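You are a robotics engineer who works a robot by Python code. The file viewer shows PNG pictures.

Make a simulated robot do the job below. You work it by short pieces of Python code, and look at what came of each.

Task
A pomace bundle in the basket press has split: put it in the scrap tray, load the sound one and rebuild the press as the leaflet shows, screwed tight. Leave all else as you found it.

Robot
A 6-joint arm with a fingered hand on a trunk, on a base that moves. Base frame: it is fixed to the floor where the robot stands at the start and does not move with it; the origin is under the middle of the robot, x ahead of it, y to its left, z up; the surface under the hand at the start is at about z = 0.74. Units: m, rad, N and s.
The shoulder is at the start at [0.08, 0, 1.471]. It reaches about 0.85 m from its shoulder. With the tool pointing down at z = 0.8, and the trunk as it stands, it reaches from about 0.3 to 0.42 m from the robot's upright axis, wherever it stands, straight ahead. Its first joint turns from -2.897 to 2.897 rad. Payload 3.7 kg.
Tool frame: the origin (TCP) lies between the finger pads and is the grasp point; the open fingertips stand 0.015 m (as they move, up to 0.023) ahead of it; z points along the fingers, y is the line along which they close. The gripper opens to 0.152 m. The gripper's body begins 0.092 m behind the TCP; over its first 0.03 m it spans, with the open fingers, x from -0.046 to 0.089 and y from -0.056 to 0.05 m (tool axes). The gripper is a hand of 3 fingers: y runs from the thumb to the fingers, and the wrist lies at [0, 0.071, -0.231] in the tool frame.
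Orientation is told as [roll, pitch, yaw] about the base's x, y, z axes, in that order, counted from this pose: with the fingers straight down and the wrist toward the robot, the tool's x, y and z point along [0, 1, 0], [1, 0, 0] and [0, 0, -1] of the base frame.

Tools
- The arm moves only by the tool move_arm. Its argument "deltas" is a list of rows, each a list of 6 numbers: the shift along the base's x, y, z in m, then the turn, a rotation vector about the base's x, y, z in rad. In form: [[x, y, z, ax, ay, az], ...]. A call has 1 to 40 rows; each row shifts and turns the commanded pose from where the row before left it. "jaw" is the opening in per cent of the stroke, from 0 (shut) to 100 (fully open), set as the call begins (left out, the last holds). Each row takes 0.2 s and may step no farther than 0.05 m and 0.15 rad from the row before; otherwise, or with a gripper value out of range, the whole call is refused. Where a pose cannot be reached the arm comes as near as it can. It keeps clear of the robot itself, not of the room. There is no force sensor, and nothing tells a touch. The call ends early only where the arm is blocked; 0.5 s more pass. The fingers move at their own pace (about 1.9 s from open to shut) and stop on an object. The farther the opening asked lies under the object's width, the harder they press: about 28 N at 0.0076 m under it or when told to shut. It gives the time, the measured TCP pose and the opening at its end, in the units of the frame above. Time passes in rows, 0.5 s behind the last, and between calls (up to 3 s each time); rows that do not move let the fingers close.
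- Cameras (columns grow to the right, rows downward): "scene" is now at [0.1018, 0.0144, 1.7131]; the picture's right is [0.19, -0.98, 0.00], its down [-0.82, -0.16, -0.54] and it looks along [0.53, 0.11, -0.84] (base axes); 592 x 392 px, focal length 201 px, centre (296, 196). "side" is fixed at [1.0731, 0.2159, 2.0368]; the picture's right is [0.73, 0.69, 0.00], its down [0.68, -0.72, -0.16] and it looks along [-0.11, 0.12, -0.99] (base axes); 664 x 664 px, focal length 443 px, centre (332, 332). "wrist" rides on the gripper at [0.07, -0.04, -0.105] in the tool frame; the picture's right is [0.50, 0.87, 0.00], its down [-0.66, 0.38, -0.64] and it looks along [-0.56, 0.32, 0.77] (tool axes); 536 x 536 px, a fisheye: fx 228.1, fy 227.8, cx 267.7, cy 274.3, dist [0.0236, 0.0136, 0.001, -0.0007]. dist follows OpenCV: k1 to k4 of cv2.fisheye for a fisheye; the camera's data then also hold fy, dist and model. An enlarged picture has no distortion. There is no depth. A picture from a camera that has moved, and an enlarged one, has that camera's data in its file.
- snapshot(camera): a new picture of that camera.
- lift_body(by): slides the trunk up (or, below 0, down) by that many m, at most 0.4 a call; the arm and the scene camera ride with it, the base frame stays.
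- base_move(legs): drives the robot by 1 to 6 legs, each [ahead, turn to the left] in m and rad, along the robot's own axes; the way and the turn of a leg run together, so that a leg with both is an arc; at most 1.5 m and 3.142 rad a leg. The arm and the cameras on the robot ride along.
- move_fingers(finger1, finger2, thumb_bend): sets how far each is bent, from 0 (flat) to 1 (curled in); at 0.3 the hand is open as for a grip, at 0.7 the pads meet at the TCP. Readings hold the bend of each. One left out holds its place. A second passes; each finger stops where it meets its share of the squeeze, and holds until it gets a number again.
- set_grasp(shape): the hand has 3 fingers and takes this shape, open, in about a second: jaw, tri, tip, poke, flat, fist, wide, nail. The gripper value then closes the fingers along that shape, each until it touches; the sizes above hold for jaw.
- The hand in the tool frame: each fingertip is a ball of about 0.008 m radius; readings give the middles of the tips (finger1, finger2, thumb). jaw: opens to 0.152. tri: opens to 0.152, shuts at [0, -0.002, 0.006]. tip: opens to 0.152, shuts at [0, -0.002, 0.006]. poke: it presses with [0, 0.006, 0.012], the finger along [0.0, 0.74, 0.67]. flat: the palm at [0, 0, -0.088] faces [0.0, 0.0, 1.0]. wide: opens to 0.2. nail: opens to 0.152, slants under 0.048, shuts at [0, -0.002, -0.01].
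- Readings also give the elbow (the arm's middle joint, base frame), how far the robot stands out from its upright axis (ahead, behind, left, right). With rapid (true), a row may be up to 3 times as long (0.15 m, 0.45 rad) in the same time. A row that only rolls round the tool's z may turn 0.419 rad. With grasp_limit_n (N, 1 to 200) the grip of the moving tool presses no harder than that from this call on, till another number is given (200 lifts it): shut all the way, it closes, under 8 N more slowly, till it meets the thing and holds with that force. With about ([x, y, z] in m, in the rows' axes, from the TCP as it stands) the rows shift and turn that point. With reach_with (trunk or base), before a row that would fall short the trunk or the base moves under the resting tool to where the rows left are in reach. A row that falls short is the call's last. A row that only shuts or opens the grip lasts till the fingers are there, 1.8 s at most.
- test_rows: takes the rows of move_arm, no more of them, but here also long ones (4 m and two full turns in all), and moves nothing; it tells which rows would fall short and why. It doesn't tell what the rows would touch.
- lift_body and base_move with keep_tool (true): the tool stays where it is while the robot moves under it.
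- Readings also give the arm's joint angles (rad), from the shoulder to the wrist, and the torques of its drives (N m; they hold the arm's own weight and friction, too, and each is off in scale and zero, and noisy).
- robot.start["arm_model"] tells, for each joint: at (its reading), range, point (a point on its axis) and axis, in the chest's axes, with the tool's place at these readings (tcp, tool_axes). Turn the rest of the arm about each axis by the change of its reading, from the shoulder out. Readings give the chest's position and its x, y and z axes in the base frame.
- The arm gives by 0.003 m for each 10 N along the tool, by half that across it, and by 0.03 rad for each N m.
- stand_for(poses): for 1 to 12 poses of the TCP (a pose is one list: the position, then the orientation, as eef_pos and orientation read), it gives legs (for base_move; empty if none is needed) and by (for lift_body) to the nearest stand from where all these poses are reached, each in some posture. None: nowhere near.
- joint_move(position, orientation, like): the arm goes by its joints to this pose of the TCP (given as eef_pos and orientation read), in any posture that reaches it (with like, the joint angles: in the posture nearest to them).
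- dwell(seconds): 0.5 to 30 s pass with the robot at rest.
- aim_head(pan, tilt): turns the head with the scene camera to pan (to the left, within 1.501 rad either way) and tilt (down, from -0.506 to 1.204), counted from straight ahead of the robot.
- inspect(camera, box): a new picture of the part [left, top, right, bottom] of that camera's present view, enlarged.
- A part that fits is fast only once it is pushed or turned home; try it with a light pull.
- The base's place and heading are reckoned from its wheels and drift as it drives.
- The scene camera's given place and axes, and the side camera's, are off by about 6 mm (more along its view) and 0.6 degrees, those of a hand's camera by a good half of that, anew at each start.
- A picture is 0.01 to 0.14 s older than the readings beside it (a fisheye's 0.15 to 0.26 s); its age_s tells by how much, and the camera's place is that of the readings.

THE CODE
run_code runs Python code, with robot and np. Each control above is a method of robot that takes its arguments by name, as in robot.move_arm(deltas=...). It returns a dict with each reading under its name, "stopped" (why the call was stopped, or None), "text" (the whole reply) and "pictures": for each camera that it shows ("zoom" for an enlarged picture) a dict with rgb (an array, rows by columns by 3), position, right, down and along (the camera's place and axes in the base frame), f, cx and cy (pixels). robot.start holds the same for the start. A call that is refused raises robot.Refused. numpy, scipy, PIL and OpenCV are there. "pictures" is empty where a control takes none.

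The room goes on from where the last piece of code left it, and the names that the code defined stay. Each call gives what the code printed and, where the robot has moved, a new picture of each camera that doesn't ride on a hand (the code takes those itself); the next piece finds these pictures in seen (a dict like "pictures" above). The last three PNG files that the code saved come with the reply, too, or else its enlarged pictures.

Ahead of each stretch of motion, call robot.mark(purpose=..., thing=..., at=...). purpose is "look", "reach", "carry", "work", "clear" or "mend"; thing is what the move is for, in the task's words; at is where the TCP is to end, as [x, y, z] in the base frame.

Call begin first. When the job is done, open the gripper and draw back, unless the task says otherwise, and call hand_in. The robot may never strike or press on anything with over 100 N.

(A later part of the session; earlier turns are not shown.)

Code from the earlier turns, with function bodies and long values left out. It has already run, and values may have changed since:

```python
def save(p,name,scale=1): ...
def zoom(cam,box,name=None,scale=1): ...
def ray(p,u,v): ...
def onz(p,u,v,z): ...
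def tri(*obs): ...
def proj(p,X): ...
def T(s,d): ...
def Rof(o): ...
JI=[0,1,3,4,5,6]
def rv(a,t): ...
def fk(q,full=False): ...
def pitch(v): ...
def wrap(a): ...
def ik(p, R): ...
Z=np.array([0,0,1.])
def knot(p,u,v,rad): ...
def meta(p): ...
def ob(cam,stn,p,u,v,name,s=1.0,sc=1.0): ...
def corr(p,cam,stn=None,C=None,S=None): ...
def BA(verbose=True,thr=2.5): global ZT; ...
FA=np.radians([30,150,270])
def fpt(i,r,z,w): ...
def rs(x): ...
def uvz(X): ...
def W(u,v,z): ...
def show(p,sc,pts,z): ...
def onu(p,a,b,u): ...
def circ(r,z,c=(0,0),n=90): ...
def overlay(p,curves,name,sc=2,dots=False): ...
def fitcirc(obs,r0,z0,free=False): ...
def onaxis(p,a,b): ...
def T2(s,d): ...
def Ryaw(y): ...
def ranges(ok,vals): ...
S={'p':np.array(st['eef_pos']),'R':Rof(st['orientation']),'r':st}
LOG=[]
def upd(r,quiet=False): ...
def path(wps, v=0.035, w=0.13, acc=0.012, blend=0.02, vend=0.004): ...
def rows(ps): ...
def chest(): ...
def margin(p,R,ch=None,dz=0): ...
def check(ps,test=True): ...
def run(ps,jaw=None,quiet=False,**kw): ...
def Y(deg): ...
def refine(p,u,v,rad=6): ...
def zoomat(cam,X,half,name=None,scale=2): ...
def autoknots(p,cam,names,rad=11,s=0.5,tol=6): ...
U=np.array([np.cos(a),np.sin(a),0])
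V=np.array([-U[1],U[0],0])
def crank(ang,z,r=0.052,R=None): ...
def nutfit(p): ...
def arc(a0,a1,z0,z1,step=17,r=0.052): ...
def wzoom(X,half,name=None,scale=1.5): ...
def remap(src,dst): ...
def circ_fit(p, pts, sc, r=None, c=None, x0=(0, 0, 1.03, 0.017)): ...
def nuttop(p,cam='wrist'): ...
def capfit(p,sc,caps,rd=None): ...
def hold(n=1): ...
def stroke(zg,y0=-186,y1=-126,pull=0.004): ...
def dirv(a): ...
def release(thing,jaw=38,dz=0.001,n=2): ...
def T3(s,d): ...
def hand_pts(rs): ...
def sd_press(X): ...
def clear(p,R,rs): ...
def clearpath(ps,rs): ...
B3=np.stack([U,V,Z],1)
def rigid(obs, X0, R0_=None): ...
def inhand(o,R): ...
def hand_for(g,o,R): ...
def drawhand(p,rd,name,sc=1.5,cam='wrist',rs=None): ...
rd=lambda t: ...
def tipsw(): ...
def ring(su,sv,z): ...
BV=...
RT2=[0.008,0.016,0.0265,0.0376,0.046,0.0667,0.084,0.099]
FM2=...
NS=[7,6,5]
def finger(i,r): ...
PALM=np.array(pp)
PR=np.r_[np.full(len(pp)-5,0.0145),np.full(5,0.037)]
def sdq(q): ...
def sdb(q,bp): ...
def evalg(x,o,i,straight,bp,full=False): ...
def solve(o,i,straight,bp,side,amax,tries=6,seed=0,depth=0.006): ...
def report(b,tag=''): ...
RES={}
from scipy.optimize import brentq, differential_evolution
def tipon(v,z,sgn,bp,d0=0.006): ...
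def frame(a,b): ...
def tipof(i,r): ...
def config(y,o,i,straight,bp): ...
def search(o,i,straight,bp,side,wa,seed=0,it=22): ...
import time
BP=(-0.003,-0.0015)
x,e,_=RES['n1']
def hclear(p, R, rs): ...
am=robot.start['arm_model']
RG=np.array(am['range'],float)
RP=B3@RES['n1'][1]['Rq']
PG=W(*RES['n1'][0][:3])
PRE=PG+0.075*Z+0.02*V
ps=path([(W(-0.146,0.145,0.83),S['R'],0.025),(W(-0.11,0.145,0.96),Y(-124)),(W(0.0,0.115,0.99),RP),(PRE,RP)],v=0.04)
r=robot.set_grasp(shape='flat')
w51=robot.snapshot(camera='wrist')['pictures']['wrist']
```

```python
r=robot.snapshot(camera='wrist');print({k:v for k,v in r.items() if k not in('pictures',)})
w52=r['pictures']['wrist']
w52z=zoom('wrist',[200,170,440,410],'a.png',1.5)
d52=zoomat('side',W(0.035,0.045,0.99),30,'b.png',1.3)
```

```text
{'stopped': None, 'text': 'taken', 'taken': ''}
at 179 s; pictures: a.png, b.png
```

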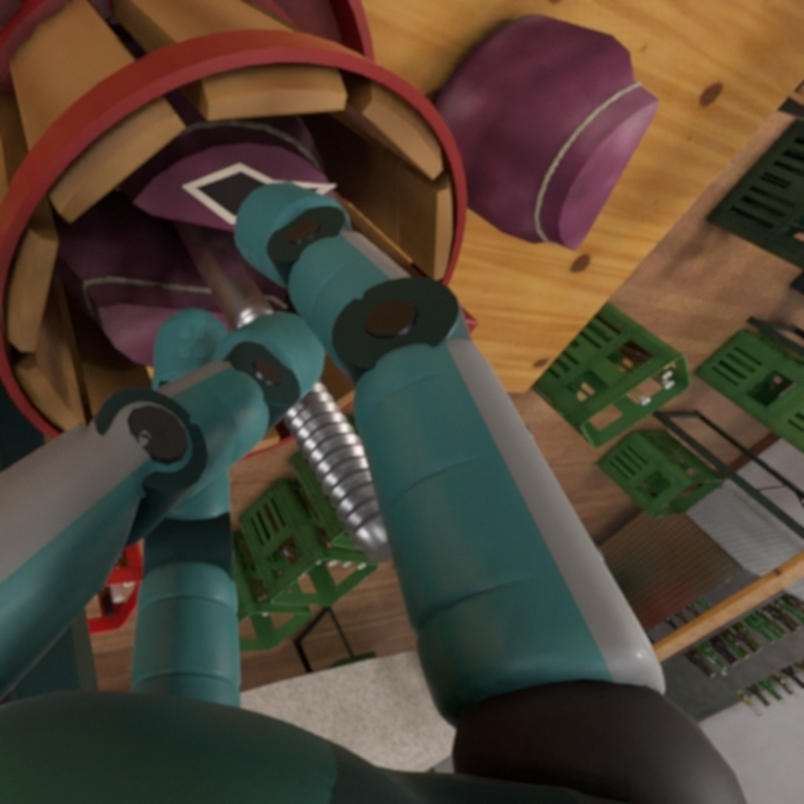

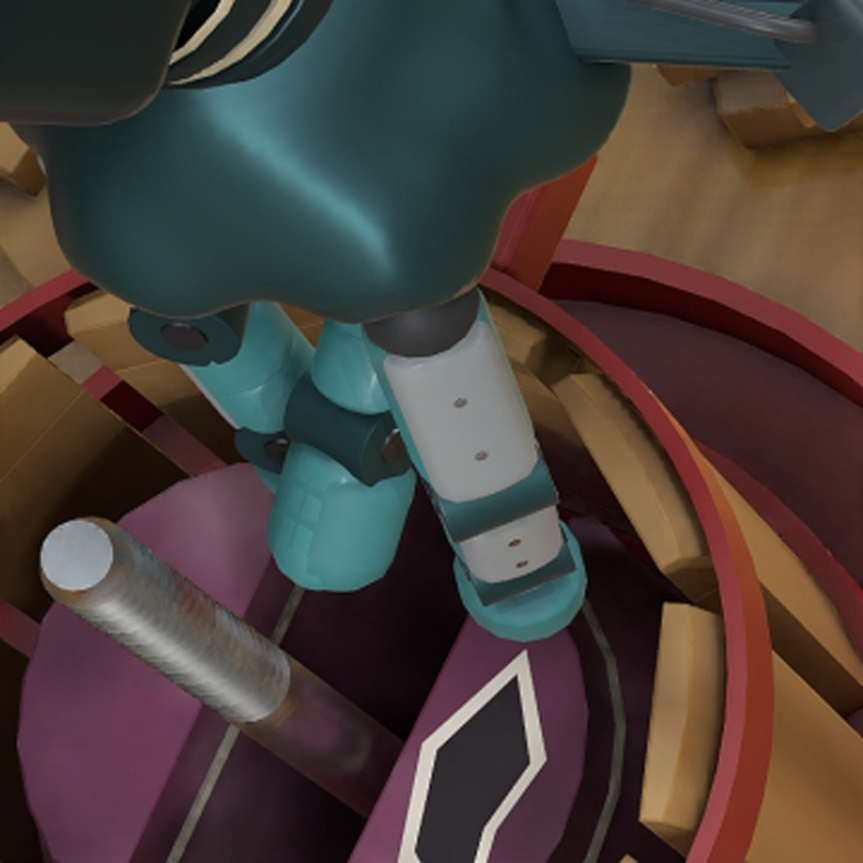

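```python
cw=corr(w52z,'wrist')
def infinger(i,px,off,pic,sc=1.5):
    o,d=ray(pic,px[0]/sc,px[1]/sc);o=S['Rm'].T@(o-S['pm']);d=S['Rm'].T@d
    n=np.array([-np.sin(FA[i]),np.cos(FA[i]),0]);er=np.array([np.cos(FA[i]),np.sin(FA[i]),0]);s=np.sign(o@n)
    X=o+d*(s*off-o@n)/(d@n);return round(X@er,4),round(X[2],4)
for off in (0.008,0.0095,0.011): print(off,'f1 A',infinger(0,(392,319),off,cw),'B',infinger(0,(301,229),off,cw),'thumb A',infinger(2,(160,432),off,cw),'B',infinger(2,(265,371),off,cw))
print('base',infinger(0,(560,760),0,cw))
print(proj(cw,S['pm']+np.array(S['r']['fingertips'])@S['Rm'].T)*1.5)
print([ (l['bend'],l['fingertips']) for l in LOG if min(l['bend'])<0.29][:3])
```

```text
0.008 f1 A (np.float64(0.0407), np.float64(-0.0386)) B (np.float64(0.0308), np.float64(-0.0017)) thumb A (np.float64(0.0098), np.float64(-0.0484)) B (np.float64(-0.0128), np.float64(-0.0221))
0.0095 f1 A (np.float64(0.0407), np.float64(-0.0403)) B (np.float64(0.031), np.float64(-0.0043)) thumb A (np.float64(0.0105), np.float64(-0.0498)) B (np.float64(-0.0116), np.float64(-0.0242))
0.011 f1 A (np.float64(0.0408), np.float64(-0.042)) B (np.float64(0.0313), np.float64(-0.0069)) thumb A (np.float64(0.0112), np.float64(-0.0512)) B (np.float64(-0.0104), np.float64(-0.0262))
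base (np.float64(0.0395), np.float64(-0.0924))
[[258.1629 240.3068]
 [195.2729 332.3622]
 [307.8692 387.071 ]]
[([0.28, 0.3, 0.3], [[0.0754, 0.0434, 0.0065], [-0.0734, 0.0422, 0.0059], [0.0, -0.0838, 0.0062]]), ([0.28, 0.3, 0.3], [[0.0754, 0.0429, 0.0061], [-0.0734, 0.0422, 0.0059], [0.0, -0.0838, 0.0062]]), ([0.17, 0.17, 0.17], [[0.0857, 0.0492, -0.0022], [-0.0856, 0.0493, -0.0015], [-0.0004, -0.0834, 0.0062]])]
at 179 s; pictures: none, as the robot has not moved
```

```python
def finger(i,r):
    if r is None: ch=[(0.038,-0.1,.012),(0.0407,-0.041,.011),(0.031,-0.006,.009),(0.0185,0.0155,.008)]
    else:
        m=FM2['t' if i==2 else 'f'];g=lambda k:np.interp(r,RT2,m[k])
        ch=[(0.038,-0.1,.012),(g('Ar'),g('Az'),.011),(g('Br'),g('Bz'),.009),(r,np.interp(r,[.008,.02,.09,.1],[.004,.006,.006,-.002]),.008)]
    X=np.vstack([np.array(a)+np.linspace(0,1,n+1)[1:,None]*(np.array(b)-np.array(a)) for a,b,n in zip(ch[:-1],ch[1:],NS)])
    return np.c_[X[:,0]*np.cos(FA[i]),X[:,0]*np.sin(FA[i]),X[:,1]],X[:,2]
def tipof(i,r): return fpt(i,0.0185,0.0155,0) if r is None else fpt(i,r,np.interp(r,[.008,.02,.09,.1],[.004,.006,.006,-.002]),0)
t0=time.time()
for (o,i,side) in [(0,1,1),(0,2,-1),(0,1,-1),(1,0,-1),(1,2,1)]:
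    b=search(o,i,True,BP,side,0.25,seed=1,it=30);RES[('fl',o,i,side)]=b;report(b[:2],str((o,i,side)))
print(time.time()-t0)
```

```text
(0, 1, 1) clear mm 3.3 ang [26. 27.] tcp [0.0481 0.023  0.8998] tilt [-16.  -8.] yaw -119.0 r [0.038 0.039 0.066] tips [0.06  0.004 0.891 0.01  0.02  0.889] reach 0.71 0.2
(0, 2, -1) clear mm 4.0 ang [22. 38.] tcp [ 0.0522 -0.0181  0.8942] tilt [32. -5.] yaw 10.0 r [0.038 0.046 0.051] tips [ 0.06   0.005  0.891  0.008 -0.02   0.881] reach -9 -0.28
(0, 1, -1) clear mm -7.8 ang [21. 21.] tcp [ 0.0409 -0.0077  0.9061] tilt [ 22. -15.] yaw -105.0 r [0.038 0.035 0.034] tips [ 0.058 -0.015  0.891  0.01  -0.012  0.889] reach 0.35 0.04
(1, 0, -1) clear mm 3.3 ang [25. 27.] tcp [ 0.0484 -0.0232  0.9   ] tilt [16. -8.] yaw 119.0 r [0.038 0.04  0.073] tips [ 0.06  -0.004  0.891  0.01  -0.02   0.889] reach 0.67 0.39
(1, 2, 1) clear mm 3.9 ang [28. 28.] tcp [0.0468 0.0253 0.8988] tilt [-17. -12.] yaw 3.0 r [0.038 0.04  0.098] tips [0.059 0.006 0.891 0.009 0.02  0.886] reach 0.09 -0.46
33.51035976409912
at 179 s; pictures: none, as the robot has not moved
```

```python
for z in (0.897,0.894,0.891,0.888,0.885,0.88,0.875,0.87,0.86): print(z,tipon(0.003,z,1,BP).round(4),tipon(0.02,z,-1,BP).round(4))
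def search2(o,i,bp,side,wa,zmax,seed=0,it=30,cap=0.004,rk=(0.016,0.099)):
    def cost(y):
        x=config(y,o,i,True,bp)
        if x is None: return 100
        e=evalg(x,o,i,True,bp)
        return -min(e['cl'].min(),e['ck']-0.002,e['cb']+0.004,cap)*1000+wa*e['ang'].max()
    s=lambda a,b:tuple(sorted((side*a,side*b)))
    r=differential_evolution(cost,[s(-0.015,0.03),(0.878,zmax),s(0.008,0.036),(0.876,zmax),s(-0.9,-0.05),rk],seed=seed,popsize=10,maxiter=it,polish=False,tol=1e-4)
    x=config(r.x,o,i,True,bp);e=evalg(x,o,i,True,bp);x[9]=e['cl'].min();return x,e,r.x
for zmax,wa in [(0.888,0.25),(0.888,0.45),(0.886,0.25)]:
    b=search2(0,1,BP,1,wa,zmax,seed=2);RES[('d',zmax,wa)]=b;report(b[:2],str((zmax,wa)));print(b[1]['cl'].round(4).tolist(),b[1]['ck'].round(4),b[1]['cb'].round(4))
```

```text
0.897 [0.0582 0.003  0.897 ] [0.0118 0.02   0.897 ]
0.894 [0.0588 0.003  0.894 ] [0.0112 0.02   0.894 ]
0.891 [0.0595 0.003  0.891 ] [0.0105 0.02   0.891 ]
0.888 [0.0602 0.003  0.888 ] [0.0098 0.02   0.888 ]
0.885 [0.0609 0.003  0.885 ] [0.0091 0.02   0.885 ]
0.88 [0.062 0.003 0.88 ] [0.008 0.02  0.88 ]
0.875 [0.0631 0.003  0.875 ] [0.0069 0.02   0.875 ]
0.87 [0.0643 0.003  0.87  ] [0.0057 0.02   0.87  ]
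0.86 [0.066 0.003 0.86 ] [0.004 0.02  0.86 ]
(0.888, 0.25) clear mm 4.0 ang [36. 36.] tcp [0.0533 0.0254 0.8969] tilt [-17.  -6.] yaw -132.0 r [0.038 0.046 0.081] tips [0.06  0.004 0.888 0.009 0.032 0.884] reach 0.85 0.31
[[0.0382, 0.004, 0.0107, 0.0692], [0.0174, 0.0104, 0.0188, 0.0067], [0.0907, 0.037, 0.036, 0.1132], [0.0173, 0.0102, 0.0183, 0.0043], [0.0382, 0.004, 0.0107, 0.0692], [0.0122, 0.0415, 0.0457, 0.0732]] 0.0686 0.0015
(0.888, 0.45) clear mm 1.6 ang [25. 25.] tcp [0.0482 0.0221 0.8974] tilt [-15.  -8.] yaw -116.0 r [0.038 0.04  0.06 ] tips [0.06  0.003 0.888 0.01  0.017 0.887] reach 0.68 0.17
[[0.0383, 0.0016, 0.0083, 0.0692], [0.0031, 0.0258, 0.0363, 0.0055], [0.08, 0.0137, 0.0158, 0.0836], [0.0016, 0.0246, 0.035, 0.0022], [0.0383, 0.0016, 0.0083, 0.0692], [0.0023, 0.0422, 0.0467, 0.0737]] 0.0423 0.0028
(0.886, 0.25) clear mm 4.0 ang [37. 37.] tcp [0.0542 0.0251 0.8954] tilt [-13.  -7.] yaw -134.0 r [0.038 0.049 0.065] tips [0.061 0.004 0.885 0.008 0.035 0.881] reach 0.87 0.35
[[0.0342, 0.004, 0.0114, 0.0692], [0.0196, 0.0102, 0.0184, 0.0064], [0.0861, 0.0301, 0.0298, 0.1079], [0.02, 0.01, 0.018, 0.0041], [0.0342, 0.004, 0.0114, 0.0692], [0.0062, 0.0427, 0.0469, 0.0739]] 0.059 0.0009
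at 179 s; pictures: none, as the robot has not moved
```

```python
b=search2(0,1,BP,1,0.34,0.889,seed=3,it=35,cap=0.0028,rk=(0.06,0.075));report(b[:2]);print(b[1]['cl'].round(4).tolist())
RES['go']=b
x,e,_=b;RP=B3@e['Rq'];PG=W(*x[:3])
for dz in (0,.01,.02,.03,.04,.06): print(dz,hclear(PG+dz*Z,RP,[None,x[7]+0.006,x[8]]).min(0).round(4))
```

```text
clear mm 2.3 ang [26. 26.] tcp [0.0482 0.0226 0.898 ] tilt [-15.  -8.] yaw -117.0 r [0.038 0.04  0.062] tips [0.06  0.004 0.889 0.01  0.018 0.887] reach 0.69 0.18
[[0.0377, 0.0023, 0.0089, 0.0692], [0.0041, 0.0246, 0.035, 0.0055], [0.0808, 0.0168, 0.0183, 0.0861], [0.0026, 0.0233, 0.0338, 0.0024], [0.0377, 0.0023, 0.0089, 0.0692], [0.0026, 0.0425, 0.047, 0.074]]
0 [0.0023 0.0023 0.0089 0.0025]
0.01 [0.0023 0.0027 0.0095 0.0081]
0.02 [0.0023 0.0038 0.0109 0.0129]
0.03 [0.0023 0.0051 0.0127 0.0178]
0.04 [0.0023 0.0063 0.0134 0.0226]
0.06 [0.0023 0.0168 0.0198 0.0415]
at 179 s; pictures: none, as the robot has not moved
```

```python
robot.mark(purpose='reach',thing='split pomace bundle',at=list(map(float,PG)))
r=robot.move_fingers(finger2=0.505,thumb_bend=0.41);upd(r);print(r['fingertips'])
ps=path([(PG+0.055*Z+0.002*V,RP),(PG+0.028*Z+0.001*V,RP)],v=0.02,blend=0.01)
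run(ps,grasp_limit_n=200);print(S['r']['fingertips']);print(tipsw())
w53z=zoom('wrist',[170,140,410,380],'a.png',1.5)
d53=zoomat('side',W(0.035,0.02,0.92),32,'b.png',1.3)
```

```text
t 180.0 stop None uvz [0.0296 0.0493 0.9686] err [-0.     -0.0017  0.0002] [ 0.0028  0.0046 -0.0055] w 0.0034 bend [0.61, 0.53, 0.28] chest 1.47 
 q [0.637, 0.305, 0.0, 1.592, 0.417, -1.752, 1.632] tq [0.8, 11.86, 0.07, 6.41, 0.25, 0.06, -0.16]
[[0.0151, 0.0085, 0.0146], [-0.0311, 0.0175, 0.014], [-0.0005, 0.01, 0.0039]]
t 181.5 stop None uvz [0.0478 0.0197 0.9306] err [ 0.0011 -0.0038  0.0046] [ 0.0122 -0.0022 -0.0052] w 0.022 bend [0.61, 0.5, 0.58] chest 1.4711 
 q [0.73, 0.264, 0.0, 1.484, 0.483, -1.417, 1.693] tq [-1.18, 6.84, -0.02, 2.93, 1.77, 0.39, -0.44]
[[0.0141, 0.0072, 0.0149], [-0.0403, 0.023, 0.0062], [0.0008, -0.0231, 0.0016]]
[[0.0588 0.0036 0.921 ]
 [0.0028 0.0155 0.9183]
 [0.0597 0.0389 0.9256]]
at 182 s; pictures: scene, side, a.png, b.png
```

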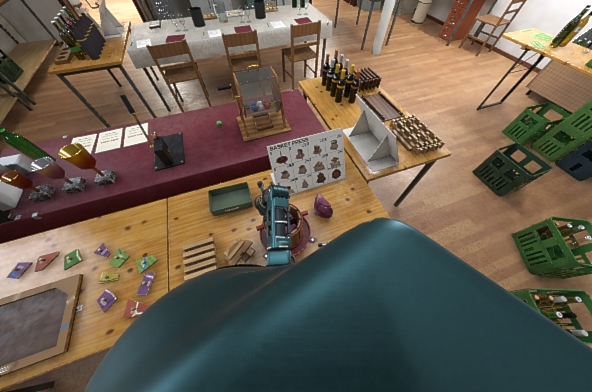

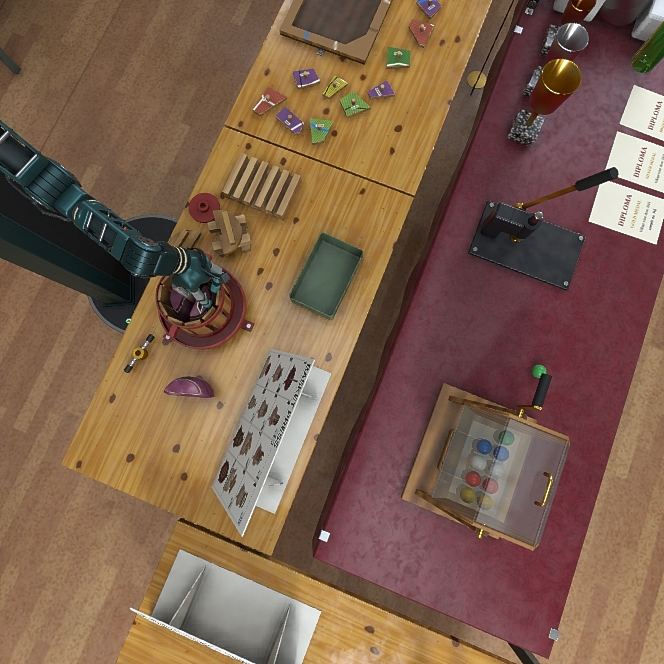

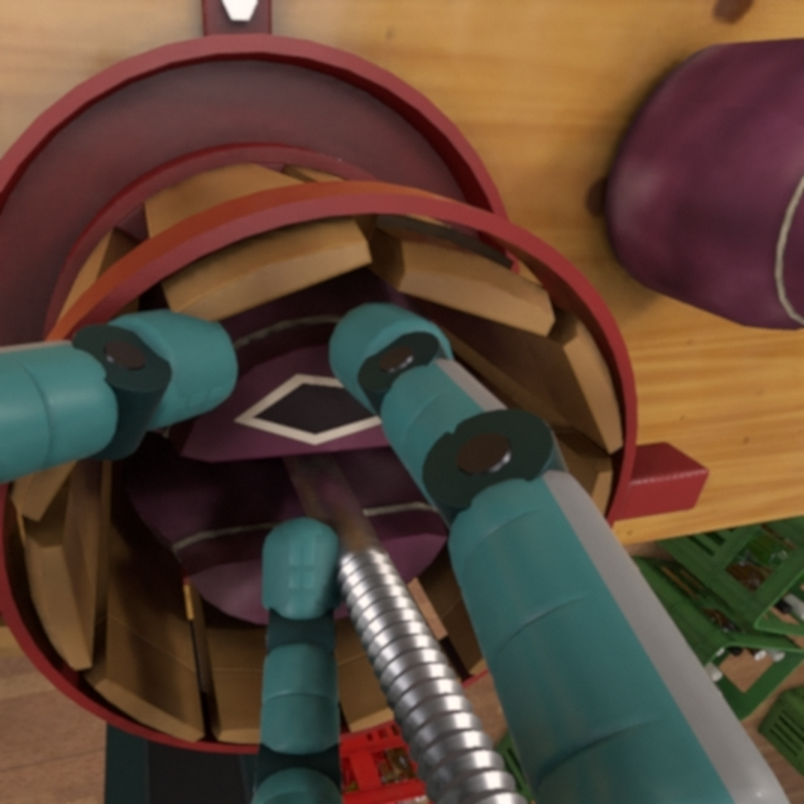

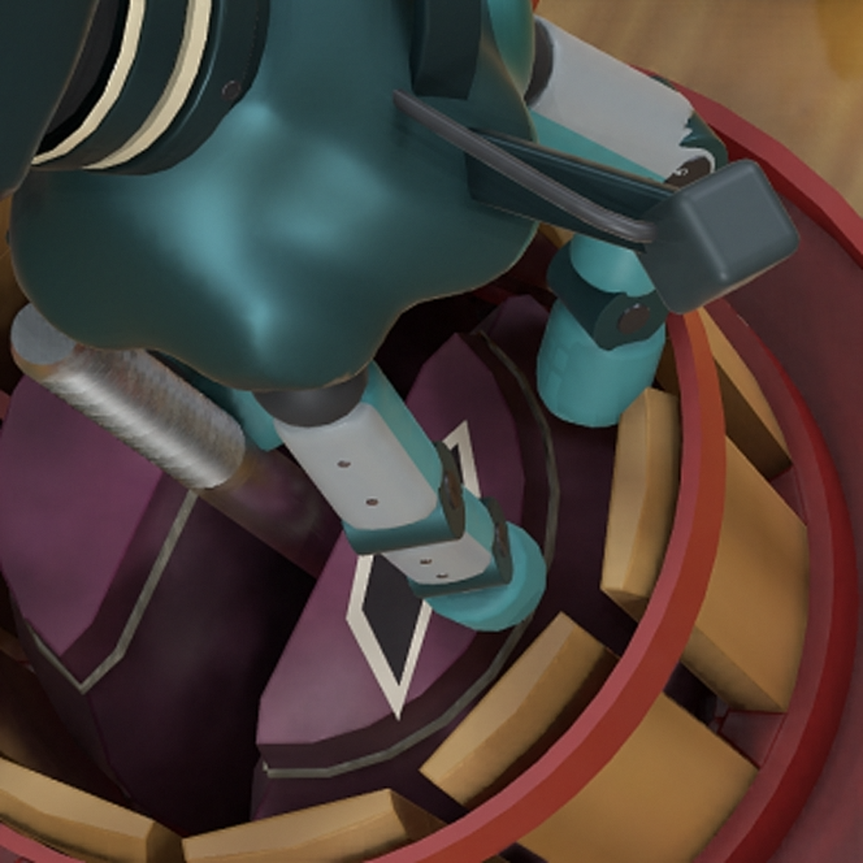

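```python
robot.mark(purpose='mend',thing='split pomace bundle',at=list(map(float,PG+0.056*Z)))
ps=path([(PG+0.056*Z+0.001*V,RP)],v=0.02,blend=0.0)
run(ps+[ps[-1]]*3);print(S['r']['fingertips']);print(tipsw())
w54z=zoom('wrist',[120,120,420,420],'a.png',1.5)
d54=zoomat('side',W(0.025,0.02,0.92),45,'b.png',1.3)
```

```text
t 183.5 stop None uvz [0.048  0.0234 0.9543] err [-0.0001 -0.0003  0.0003] [-0.0002  0.0042 -0.0021] w 0.059 bend [0.61, 0.5, 0.42] chest 1.4698 
 q [0.723, 0.271, 0.0, 1.566, 0.468, -1.503, 1.738] tq [0.81, 11.37, 0.38, 6.86, 0.36, 0.21, -0.2]
[[0.0141, 0.0072, 0.0149], [-0.0403, 0.023, 0.0062], [0.0002, -0.0644, 0.0061]]
[[0.059  0.0072 0.9447]
 [0.0029 0.019  0.9426]
 [0.0793 0.0774 0.9374]]
at 184 s; pictures: scene, side, a.png, b.png
```

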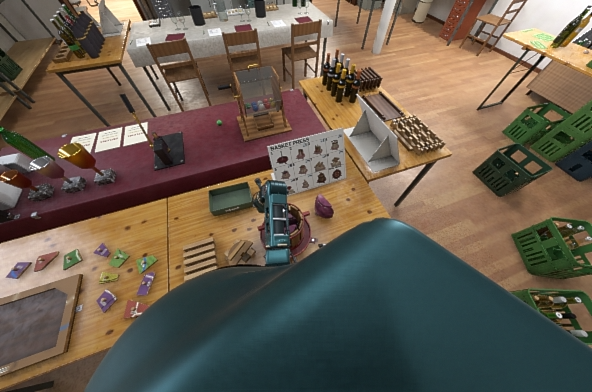

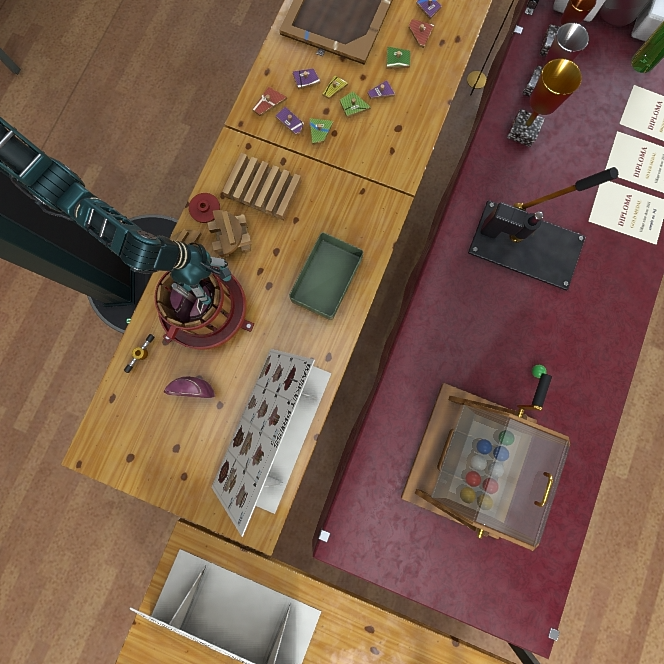

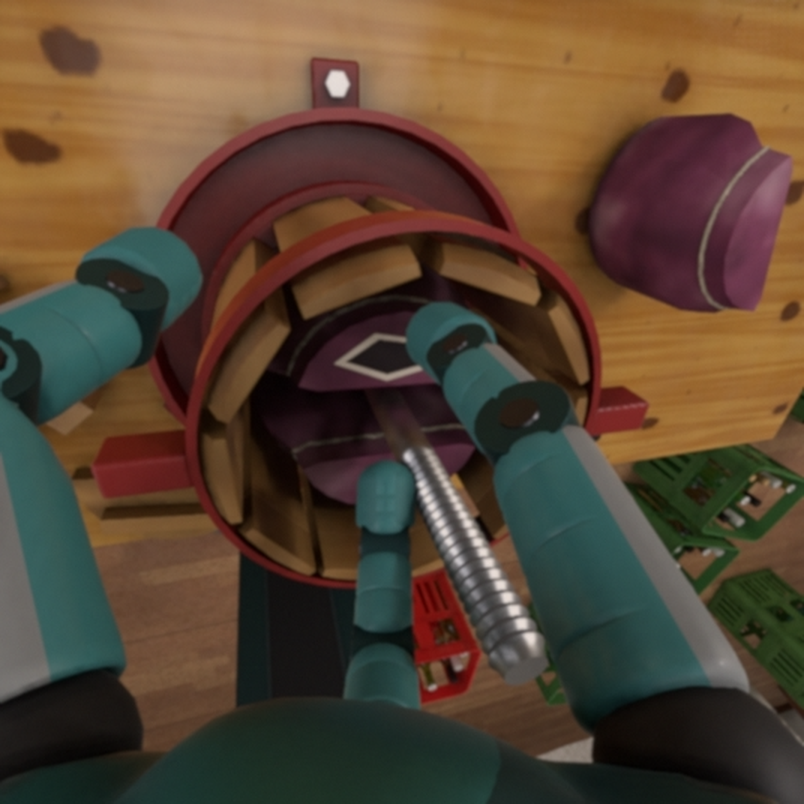

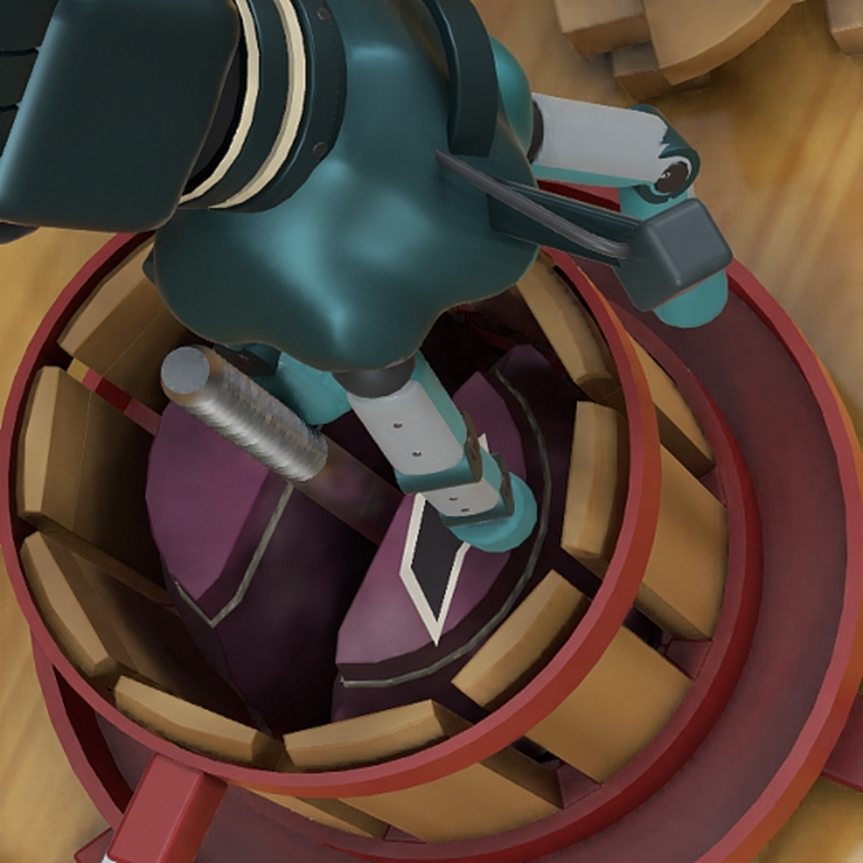

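```python
cw=corr(w54z,'wrist')
A_,B_=infinger(0,(518,412),0.0095,cw),infinger(0,(452,347),0.0095,cw);print(A_,B_)
FL=dict(A=A_,B=B_,T=(0.0158,0.0149))
def finger(i,r):
    if r is None: ch=[(0.038,-0.1,.012),(*FL['A'],.011),(*FL['B'],.009),(*FL['T'],.008)]
    else:
        m=FM2['t' if i==2 else 'f'];g=lambda k:np.interp(r,RT2,m[k])
        ch=[(0.038,-0.1,.012),(g('Ar'),g('Az'),.011),(g('Br'),g('Bz'),.009),(r,np.interp(r,[.008,.02,.09,.1],[.004,.006,.006,-.002]),.008)]
    X=np.vstack([np.array(a)+np.linspace(0,1,n+1)[1:,None]*(np.array(b)-np.array(a)) for a,b,n in zip(ch[:-1],ch[1:],NS)])
    return np.c_[X[:,0]*np.cos(FA[i]),X[:,0]*np.sin(FA[i]),X[:,1]],X[:,2]
def tipof(i,r): return fpt(i,*FL['T'],0) if r is None else fpt(i,r,np.interp(r,[.008,.02,.09,.1],[.004,.006,.006,-.002]),0)
b=search2(0,1,BP,1,0.36,0.889,seed=3,it=35,cap=0.002,rk=(0.0643,0.0645));report(b[:2]);print(b[1]['cl'].round(4).tolist())
RES['go2']=b
# overlay of the bundle's top outline to check its place
from PIL import Image,ImageDraw
def overlay(pic,cam,pts,name,sc=1.5,col=(0,255,0)):
    c=corr(pic,cam);im=Image.fromarray(pic['rgb']).resize((int(pic['rgb'].shape[1]*sc),int(pic['rgb'].shape[0]*sc)),Image.LANCZOS);d=ImageDraw.Draw(im)
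    for a in proj(c,np.array(pts))*sc: d.ellipse([a[0]-2,a[1]-2,a[0]+2,a[1]+2],fill=col)
    im.save(name)
print(BV.shape)
top=[W(p[0]+BP[0],p[1]+BP[1],0.897+p[2]) for p in BV if p[2]>-0.001]
overlay(d54,'side',top,'a.png',1.3)
```

```text
(np.float64(0.0355), np.float64(-0.0422)) (np.float64(0.0248), np.float64(-0.009))
 clear mm 2.0 ang [25. 25.] tcp [0.0517 0.0195 0.8947] tilt [-14.  -6.] yaw -120.0 r [0.038 0.044 0.064] tips [0.061 0.003 0.885 0.009 0.018 0.884] reach 0.71 0.2
[[0.0406, 0.0021, 0.009, 0.0692], [0.0035, 0.0259, 0.0361, 0.0049], [0.081, 0.0197, 0.0216, 0.0924], [0.0021, 0.0249, 0.0352, 0.002], [0.0406, 0.0021, 0.009, 0.0692], [0.0026, 0.0412, 0.0456, 0.0726]]
(72, 3)
at 184 s; pictures: a.png
```

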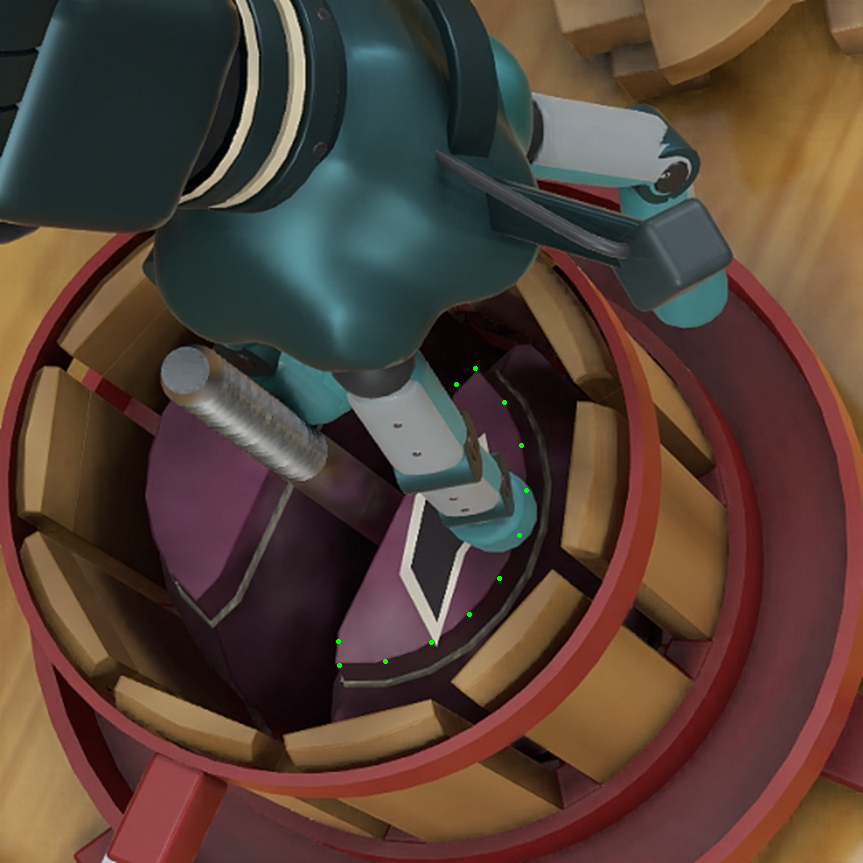

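```python
x,e,_=RES['go2'];RP=B3@e['Rq'];PG=W(*x[:3])+0.0008*U+0.0015*Z+0.0005*V
robot.mark(purpose='reach',thing='split pomace bundle',at=list(map(float,PG)))
ps=path([(PG+0.035*Z,RP,0.018),(PG+0.014*Z,RP,0.012),(PG,RP,0.006)],v=0.02,blend=0.006,vend=0.003)
run(ps);print(S['r']['fingertips']);print(tipsw())
w55z=zoom('wrist',[170,150,410,390],'a.png',1.5)
d55=zoomat('side',W(0.035,0.01,0.9),32,'b.png',1.3)
```

```text
t 185.2 stop None uvz [0.0511 0.0202 0.8965] err [-0.0014 -0.0003  0.0003] [0.0029 0.0026 0.0045] w 0.0591 bend [0.61, 0.5, 0.42] chest 1.4712 
 q [0.731, 0.295, 0.0, 1.312, 0.492, -1.297, 1.682] tq [1.06, 12.13, 0.06, 6.19, 0.57, 0.27, -0.25]
[[0.0141, 0.0072, 0.0149], [-0.0403, 0.023, 0.0062], [-0.0004, -0.0632, 0.0053]]
[[0.0611 0.0038 0.8863]
 [0.0057 0.0184 0.8853]
 [0.0836 0.0726 0.8815]]
at 185 s; pictures: scene, side, a.png, b.png
```

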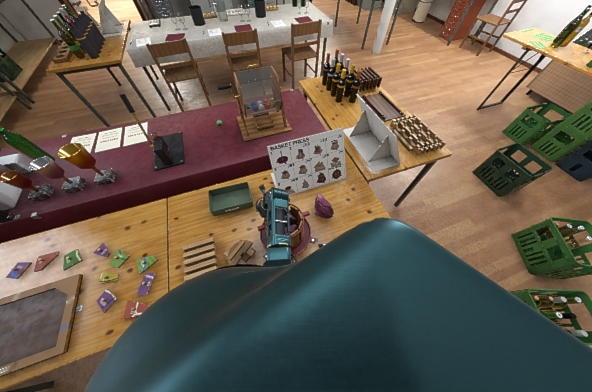

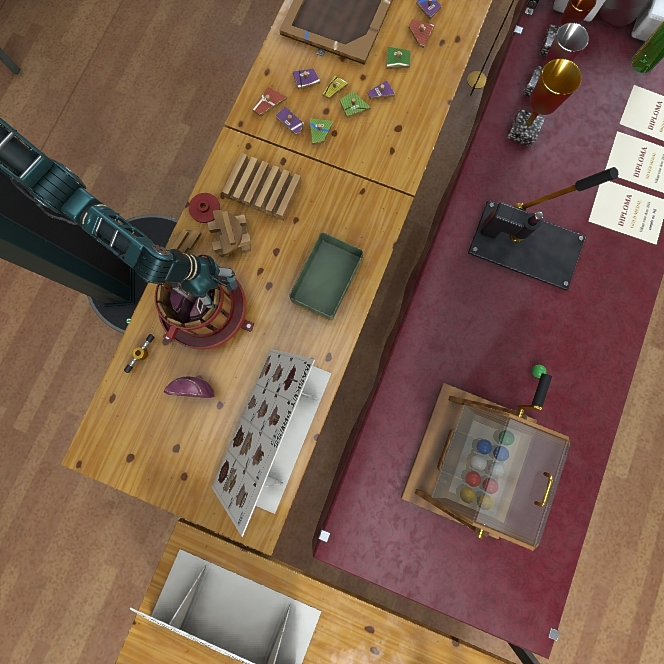

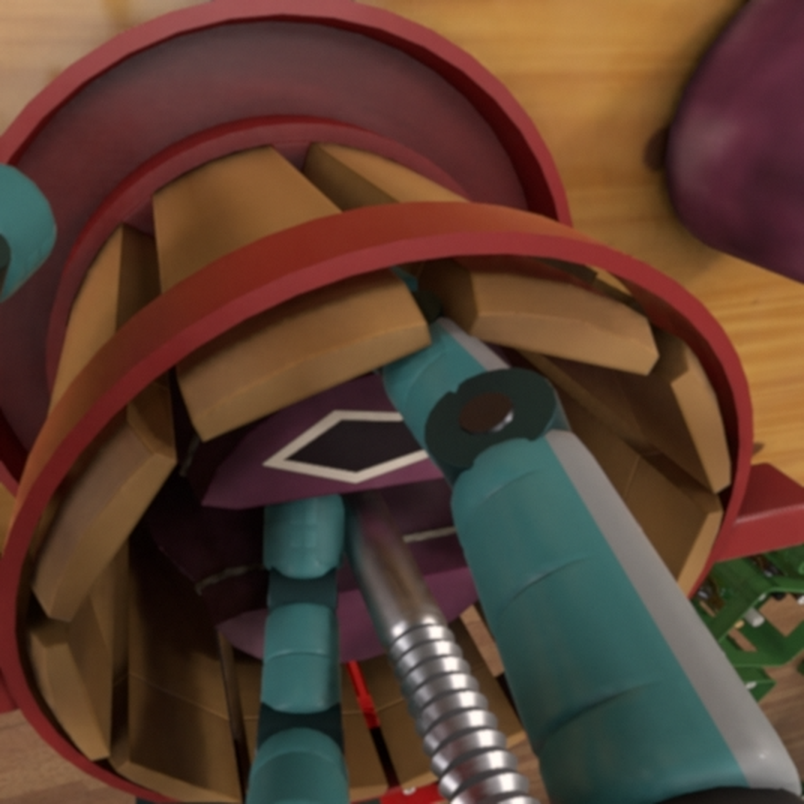

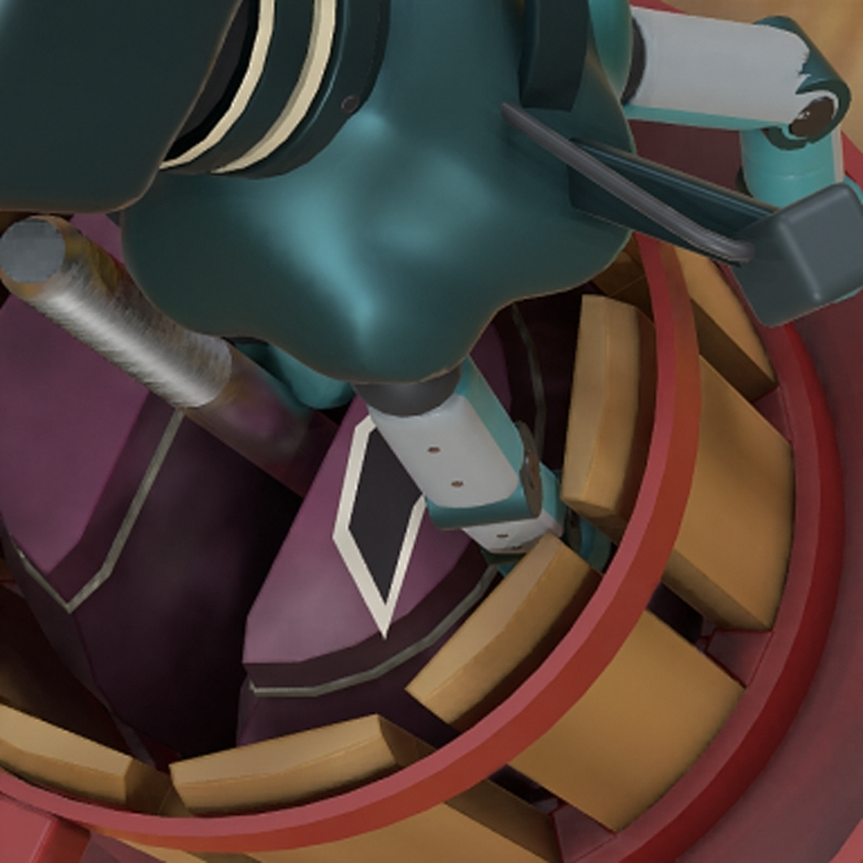

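```python
r=robot.move_fingers(finger2=0.6);upd(r);print(r['fingertips']);print(tipsw())
w56z=zoom('wrist',[170,150,410,390],'a.png',1.5)
d56=zoomat('side',W(0.035,0.01,0.9),32,'b.png',1.3)
```

```text
t 186.2 stop None uvz [0.0497 0.0208 0.8965] err [-0.0029 -0.0003  0.0003] [ 0.0035  0.0065 -0.0031] w 0.0614 bend [0.59, 0.57, 0.42] chest 1.4711 
 q [0.731, 0.295, 0.0, 1.312, 0.49, -1.295, 1.693] tq [1.13, 13.7, 0.11, 7.03, 0.14, 0.71, -0.4]
[[0.0182, 0.0097, 0.0157], [-0.0293, 0.0168, 0.0078], [-0.0004, -0.0632, 0.0053]]
[[0.0618 0.     0.8868]
 [0.0169 0.0189 0.8853]
 [0.0826 0.0729 0.8815]]
at 186 s; pictures: scene, side, a.png, b.png
```

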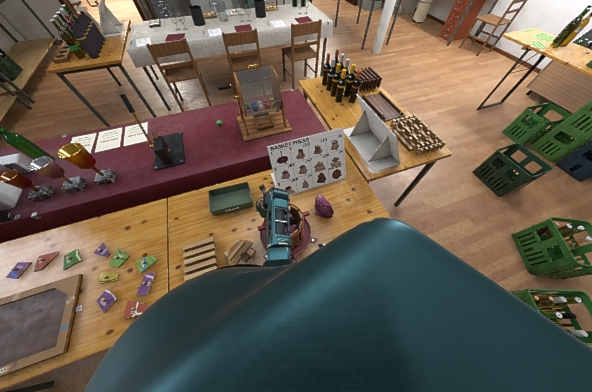

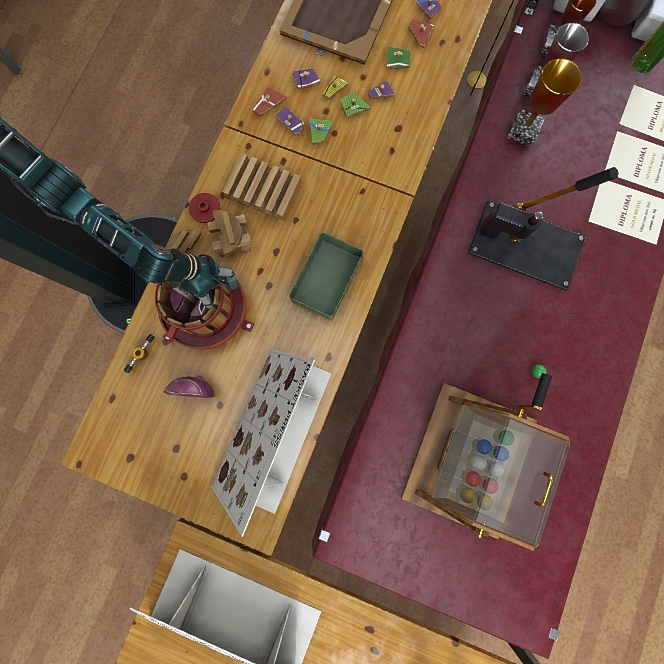

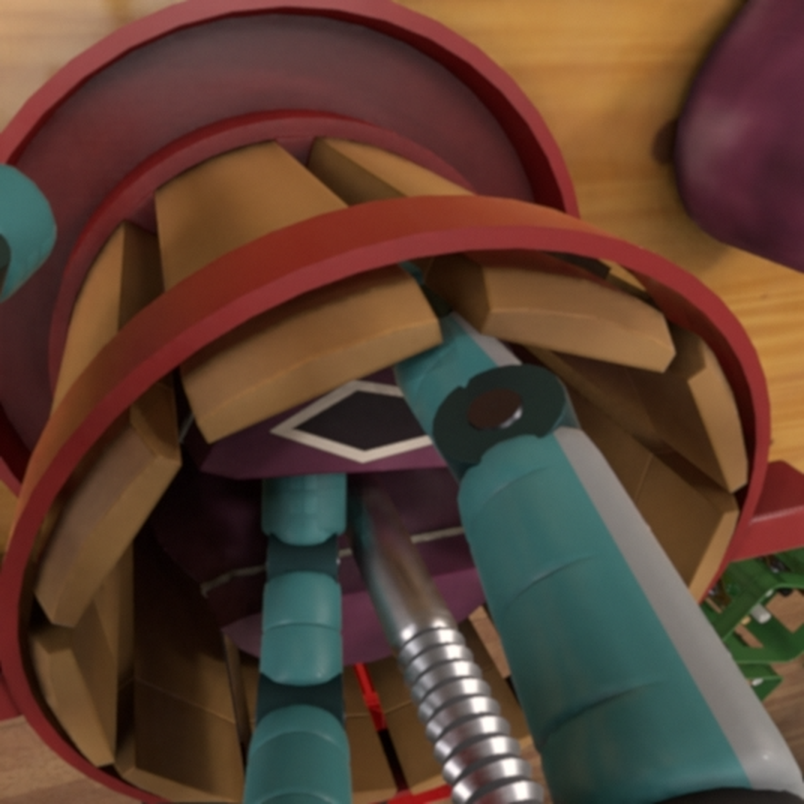

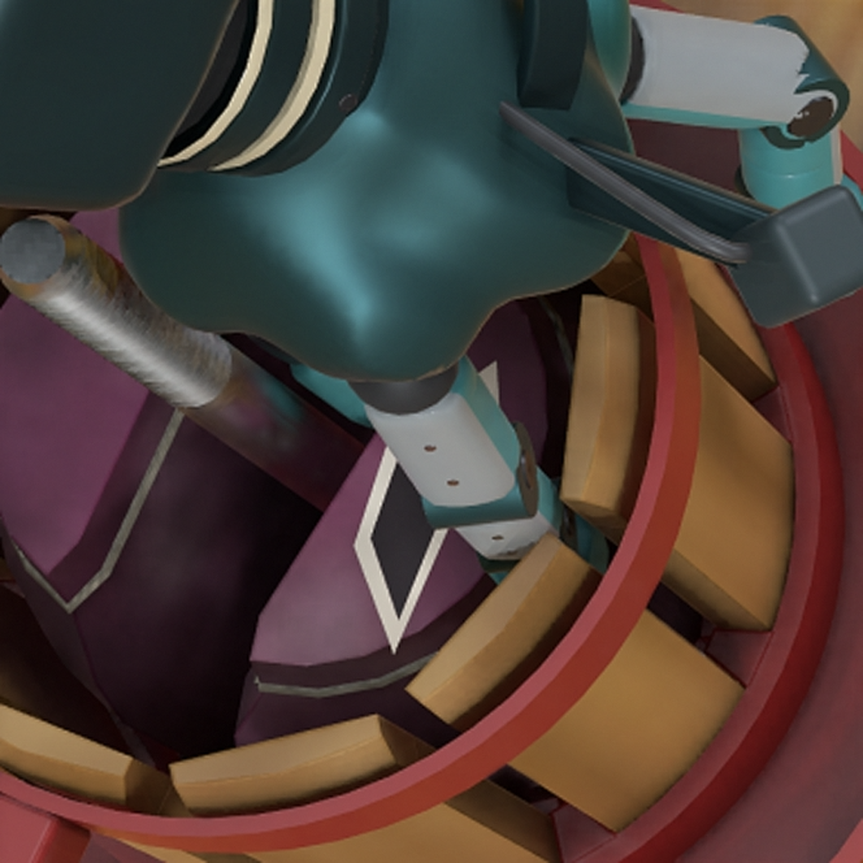

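```python
robot.mark(purpose='carry',thing='split pomace bundle',at=list(map(float,W(0.27,0.22,0.88))))
ps=path([(PG+0.008*Z-0.002*U,RP,0.004),(PG+0.03*Z-0.004*U,RP,0.008)],v=0.01,blend=0.004,vend=0.003)
run(ps);print(S['r']['fingertips']);print(tipsw())
w57z=zoom('wrist',[170,150,410,390],'a.png',1.5)
d57=zoomat('side',W(0.035,0.01,0.9),32,'b.png',1.3)
```

```text
t 187.8 stop None uvz [0.0479 0.0196 0.9244] err [-0.0004 -0.0006 -0.0018] [ 0.0042  0.0044 -0.0048] w 0.0621 bend [0.58, 0.57, 0.42] chest 1.4702 
 q [0.735, 0.279, 0.0, 1.447, 0.482, -1.4, 1.745] tq [0.68, 14.82, -0.41, 8.96, 0.53, 0.49, -0.32]
[[0.0173, 0.0105, 0.0157], [-0.0281, 0.0159, 0.0078], [-0.0004, -0.0632, 0.0053]]
[[ 0.0588 -0.0014  0.9146]
 [ 0.0167  0.018   0.9132]
 [ 0.0809  0.0717  0.9095]]
at 188 s; pictures: scene, side, a.png, b.png
```

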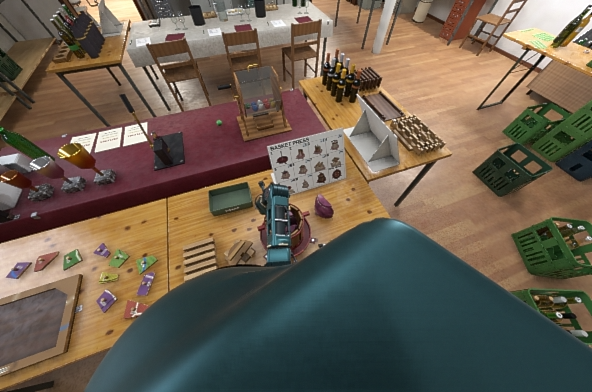

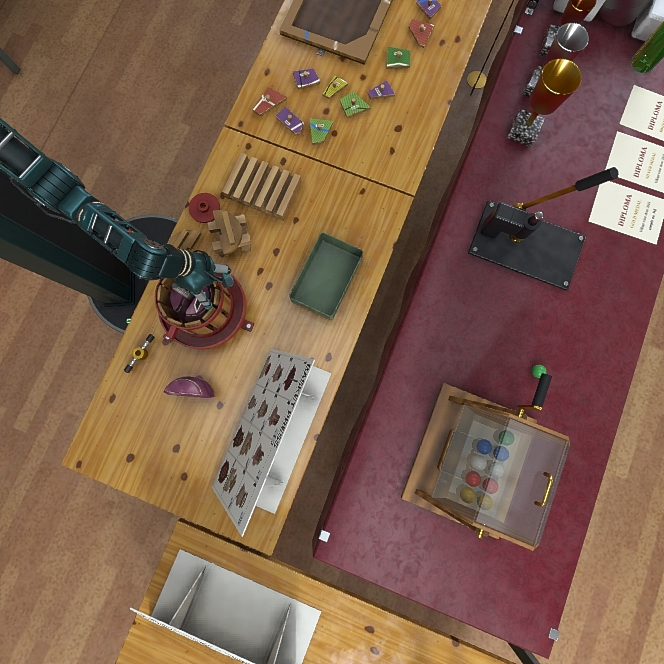

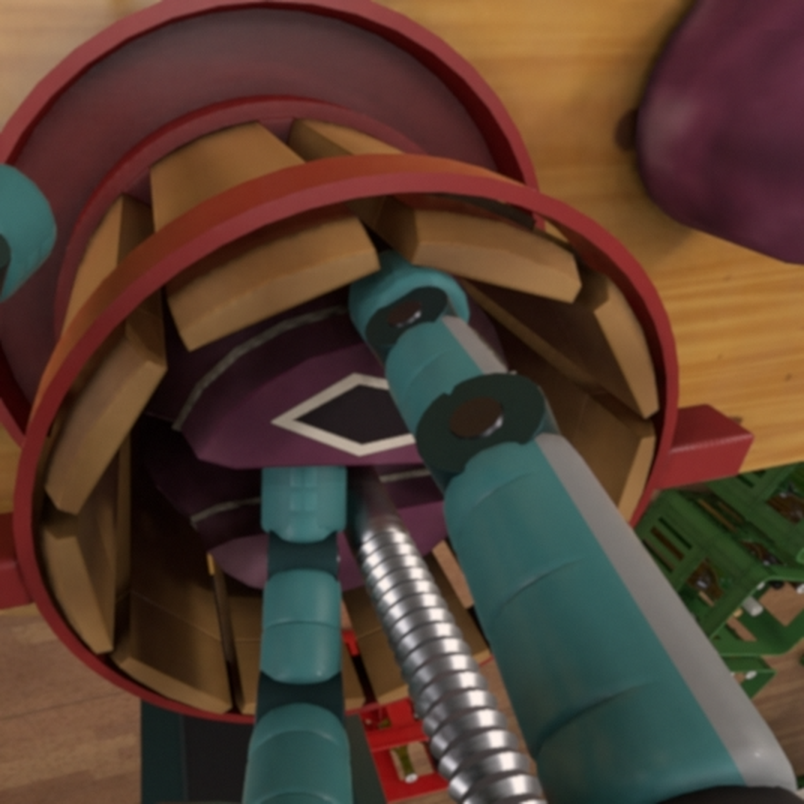

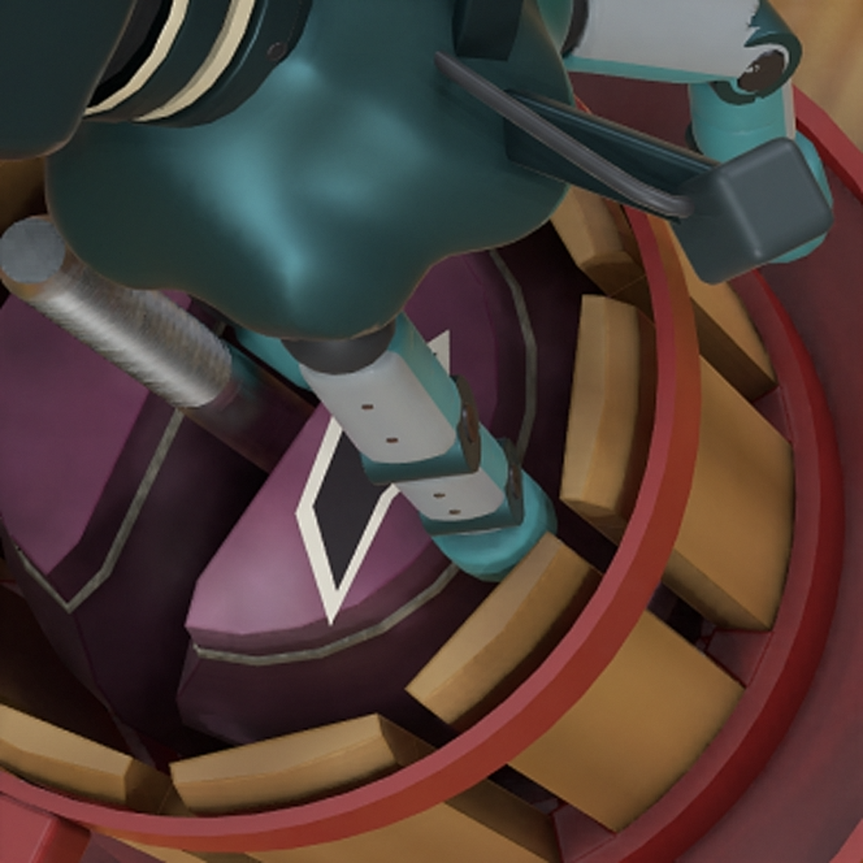

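```python
def mp(pic,cam,px,sc,z=0.897): return uvz(onz(corr(pic,cam),px[0]/sc,px[1]/sc,z))-np.array([BP[0],BP[1],0.897])
mS=mp(d54,'side',(437,645),1.3);mN=mp(d54,'side',(486,435),1.3);mI=mp(d54,'side',(401,572),1.3);mN2=mp(w54z,'wrist',(335,359),1.5);mO=mp(w54z,'wrist',(385,335),1.5);mI2=mp(w54z,'wrist',(387,380),1.5)
print(mS,mN,mN2,mI,mI2,mO);print(BV[BV[:,2]>-0.001].round(4))
cd=corr(d57,'side');cw=corr(w57z,'wrist')
c1=mp(d54,'side',(339,665),1.3);c2=mp(d54,'side',(337,640),1.3);print(c1,c2)
o57,R57=rigid([(cd,1.3,mS,(331,624)),(cd,1.3,mN,(450,328)),(cd,1.3,mI,(295,513)),(cd,1.3,c1,(188,628)),(cd,1.3,c2,(200,577)),(cw,1.5,mN2,(272,421)),(cw,1.5,mO,(357,373)),(cw,1.5,mI2,(358,456))],W(0,0,0.925))
def bclear(o,R):
    q=np.array([B3.T@(o+R@b-W(0,0,0)) for b in BVD]);c=sdq(q);return c.min(0).round(4),[q[i].round(3) for i in c.argmin(0)]
from scipy.spatial import ConvexHull
H=ConvexHull(BV);wts=np.array([(a,b,6-a-b) for a in range(7) for b in range(7-a)])/6;BVD=np.vstack([wts@BV[s] for s in H.simplices])
print(bclear(o57,R57))
```

```text
[ 0.0467 -0.03    0.    ] [0.0346 0.0292 0.    ] [0.0362 0.0328 0.    ] [ 0.0289 -0.015   0.    ] [0.0239 0.0096 0.    ] [0.0455 0.0111 0.    ]
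[[ 0.021   0.0393  0.    ]
 [ 0.024   0.0453  0.    ]
 [ 0.0355  0.0395  0.    ]
 [ 0.045   0.03    0.    ]
 [ 0.0515  0.019   0.    ]
 [ 0.055   0.0065  0.    ]
 [ 0.055  -0.0065  0.    ]
 [ 0.0515 -0.019   0.    ]
 [ 0.045  -0.03    0.    ]
 [ 0.0355 -0.0395  0.    ]
 [ 0.024  -0.0453  0.    ]
 [ 0.021  -0.0393  0.    ]]
[ 0.0239 -0.0452  0.    ] [ 0.0205 -0.039   0.    ]
origin [0.001  0.0026 0.9306] euler uvz [10.69   12.6353 -9.3053] res mm 2.3
(array([-0.0071, -0.0047,  0.0145, -0.0059]), [array([0.001, 0.   , 0.808]), array([0.009, 0.077, 0.843]), array([0.022, 0.065, 0.9  ]), array([-0.018, -0.026,  0.813])])
at 188 s; pictures: none, as the robot has not moved
```

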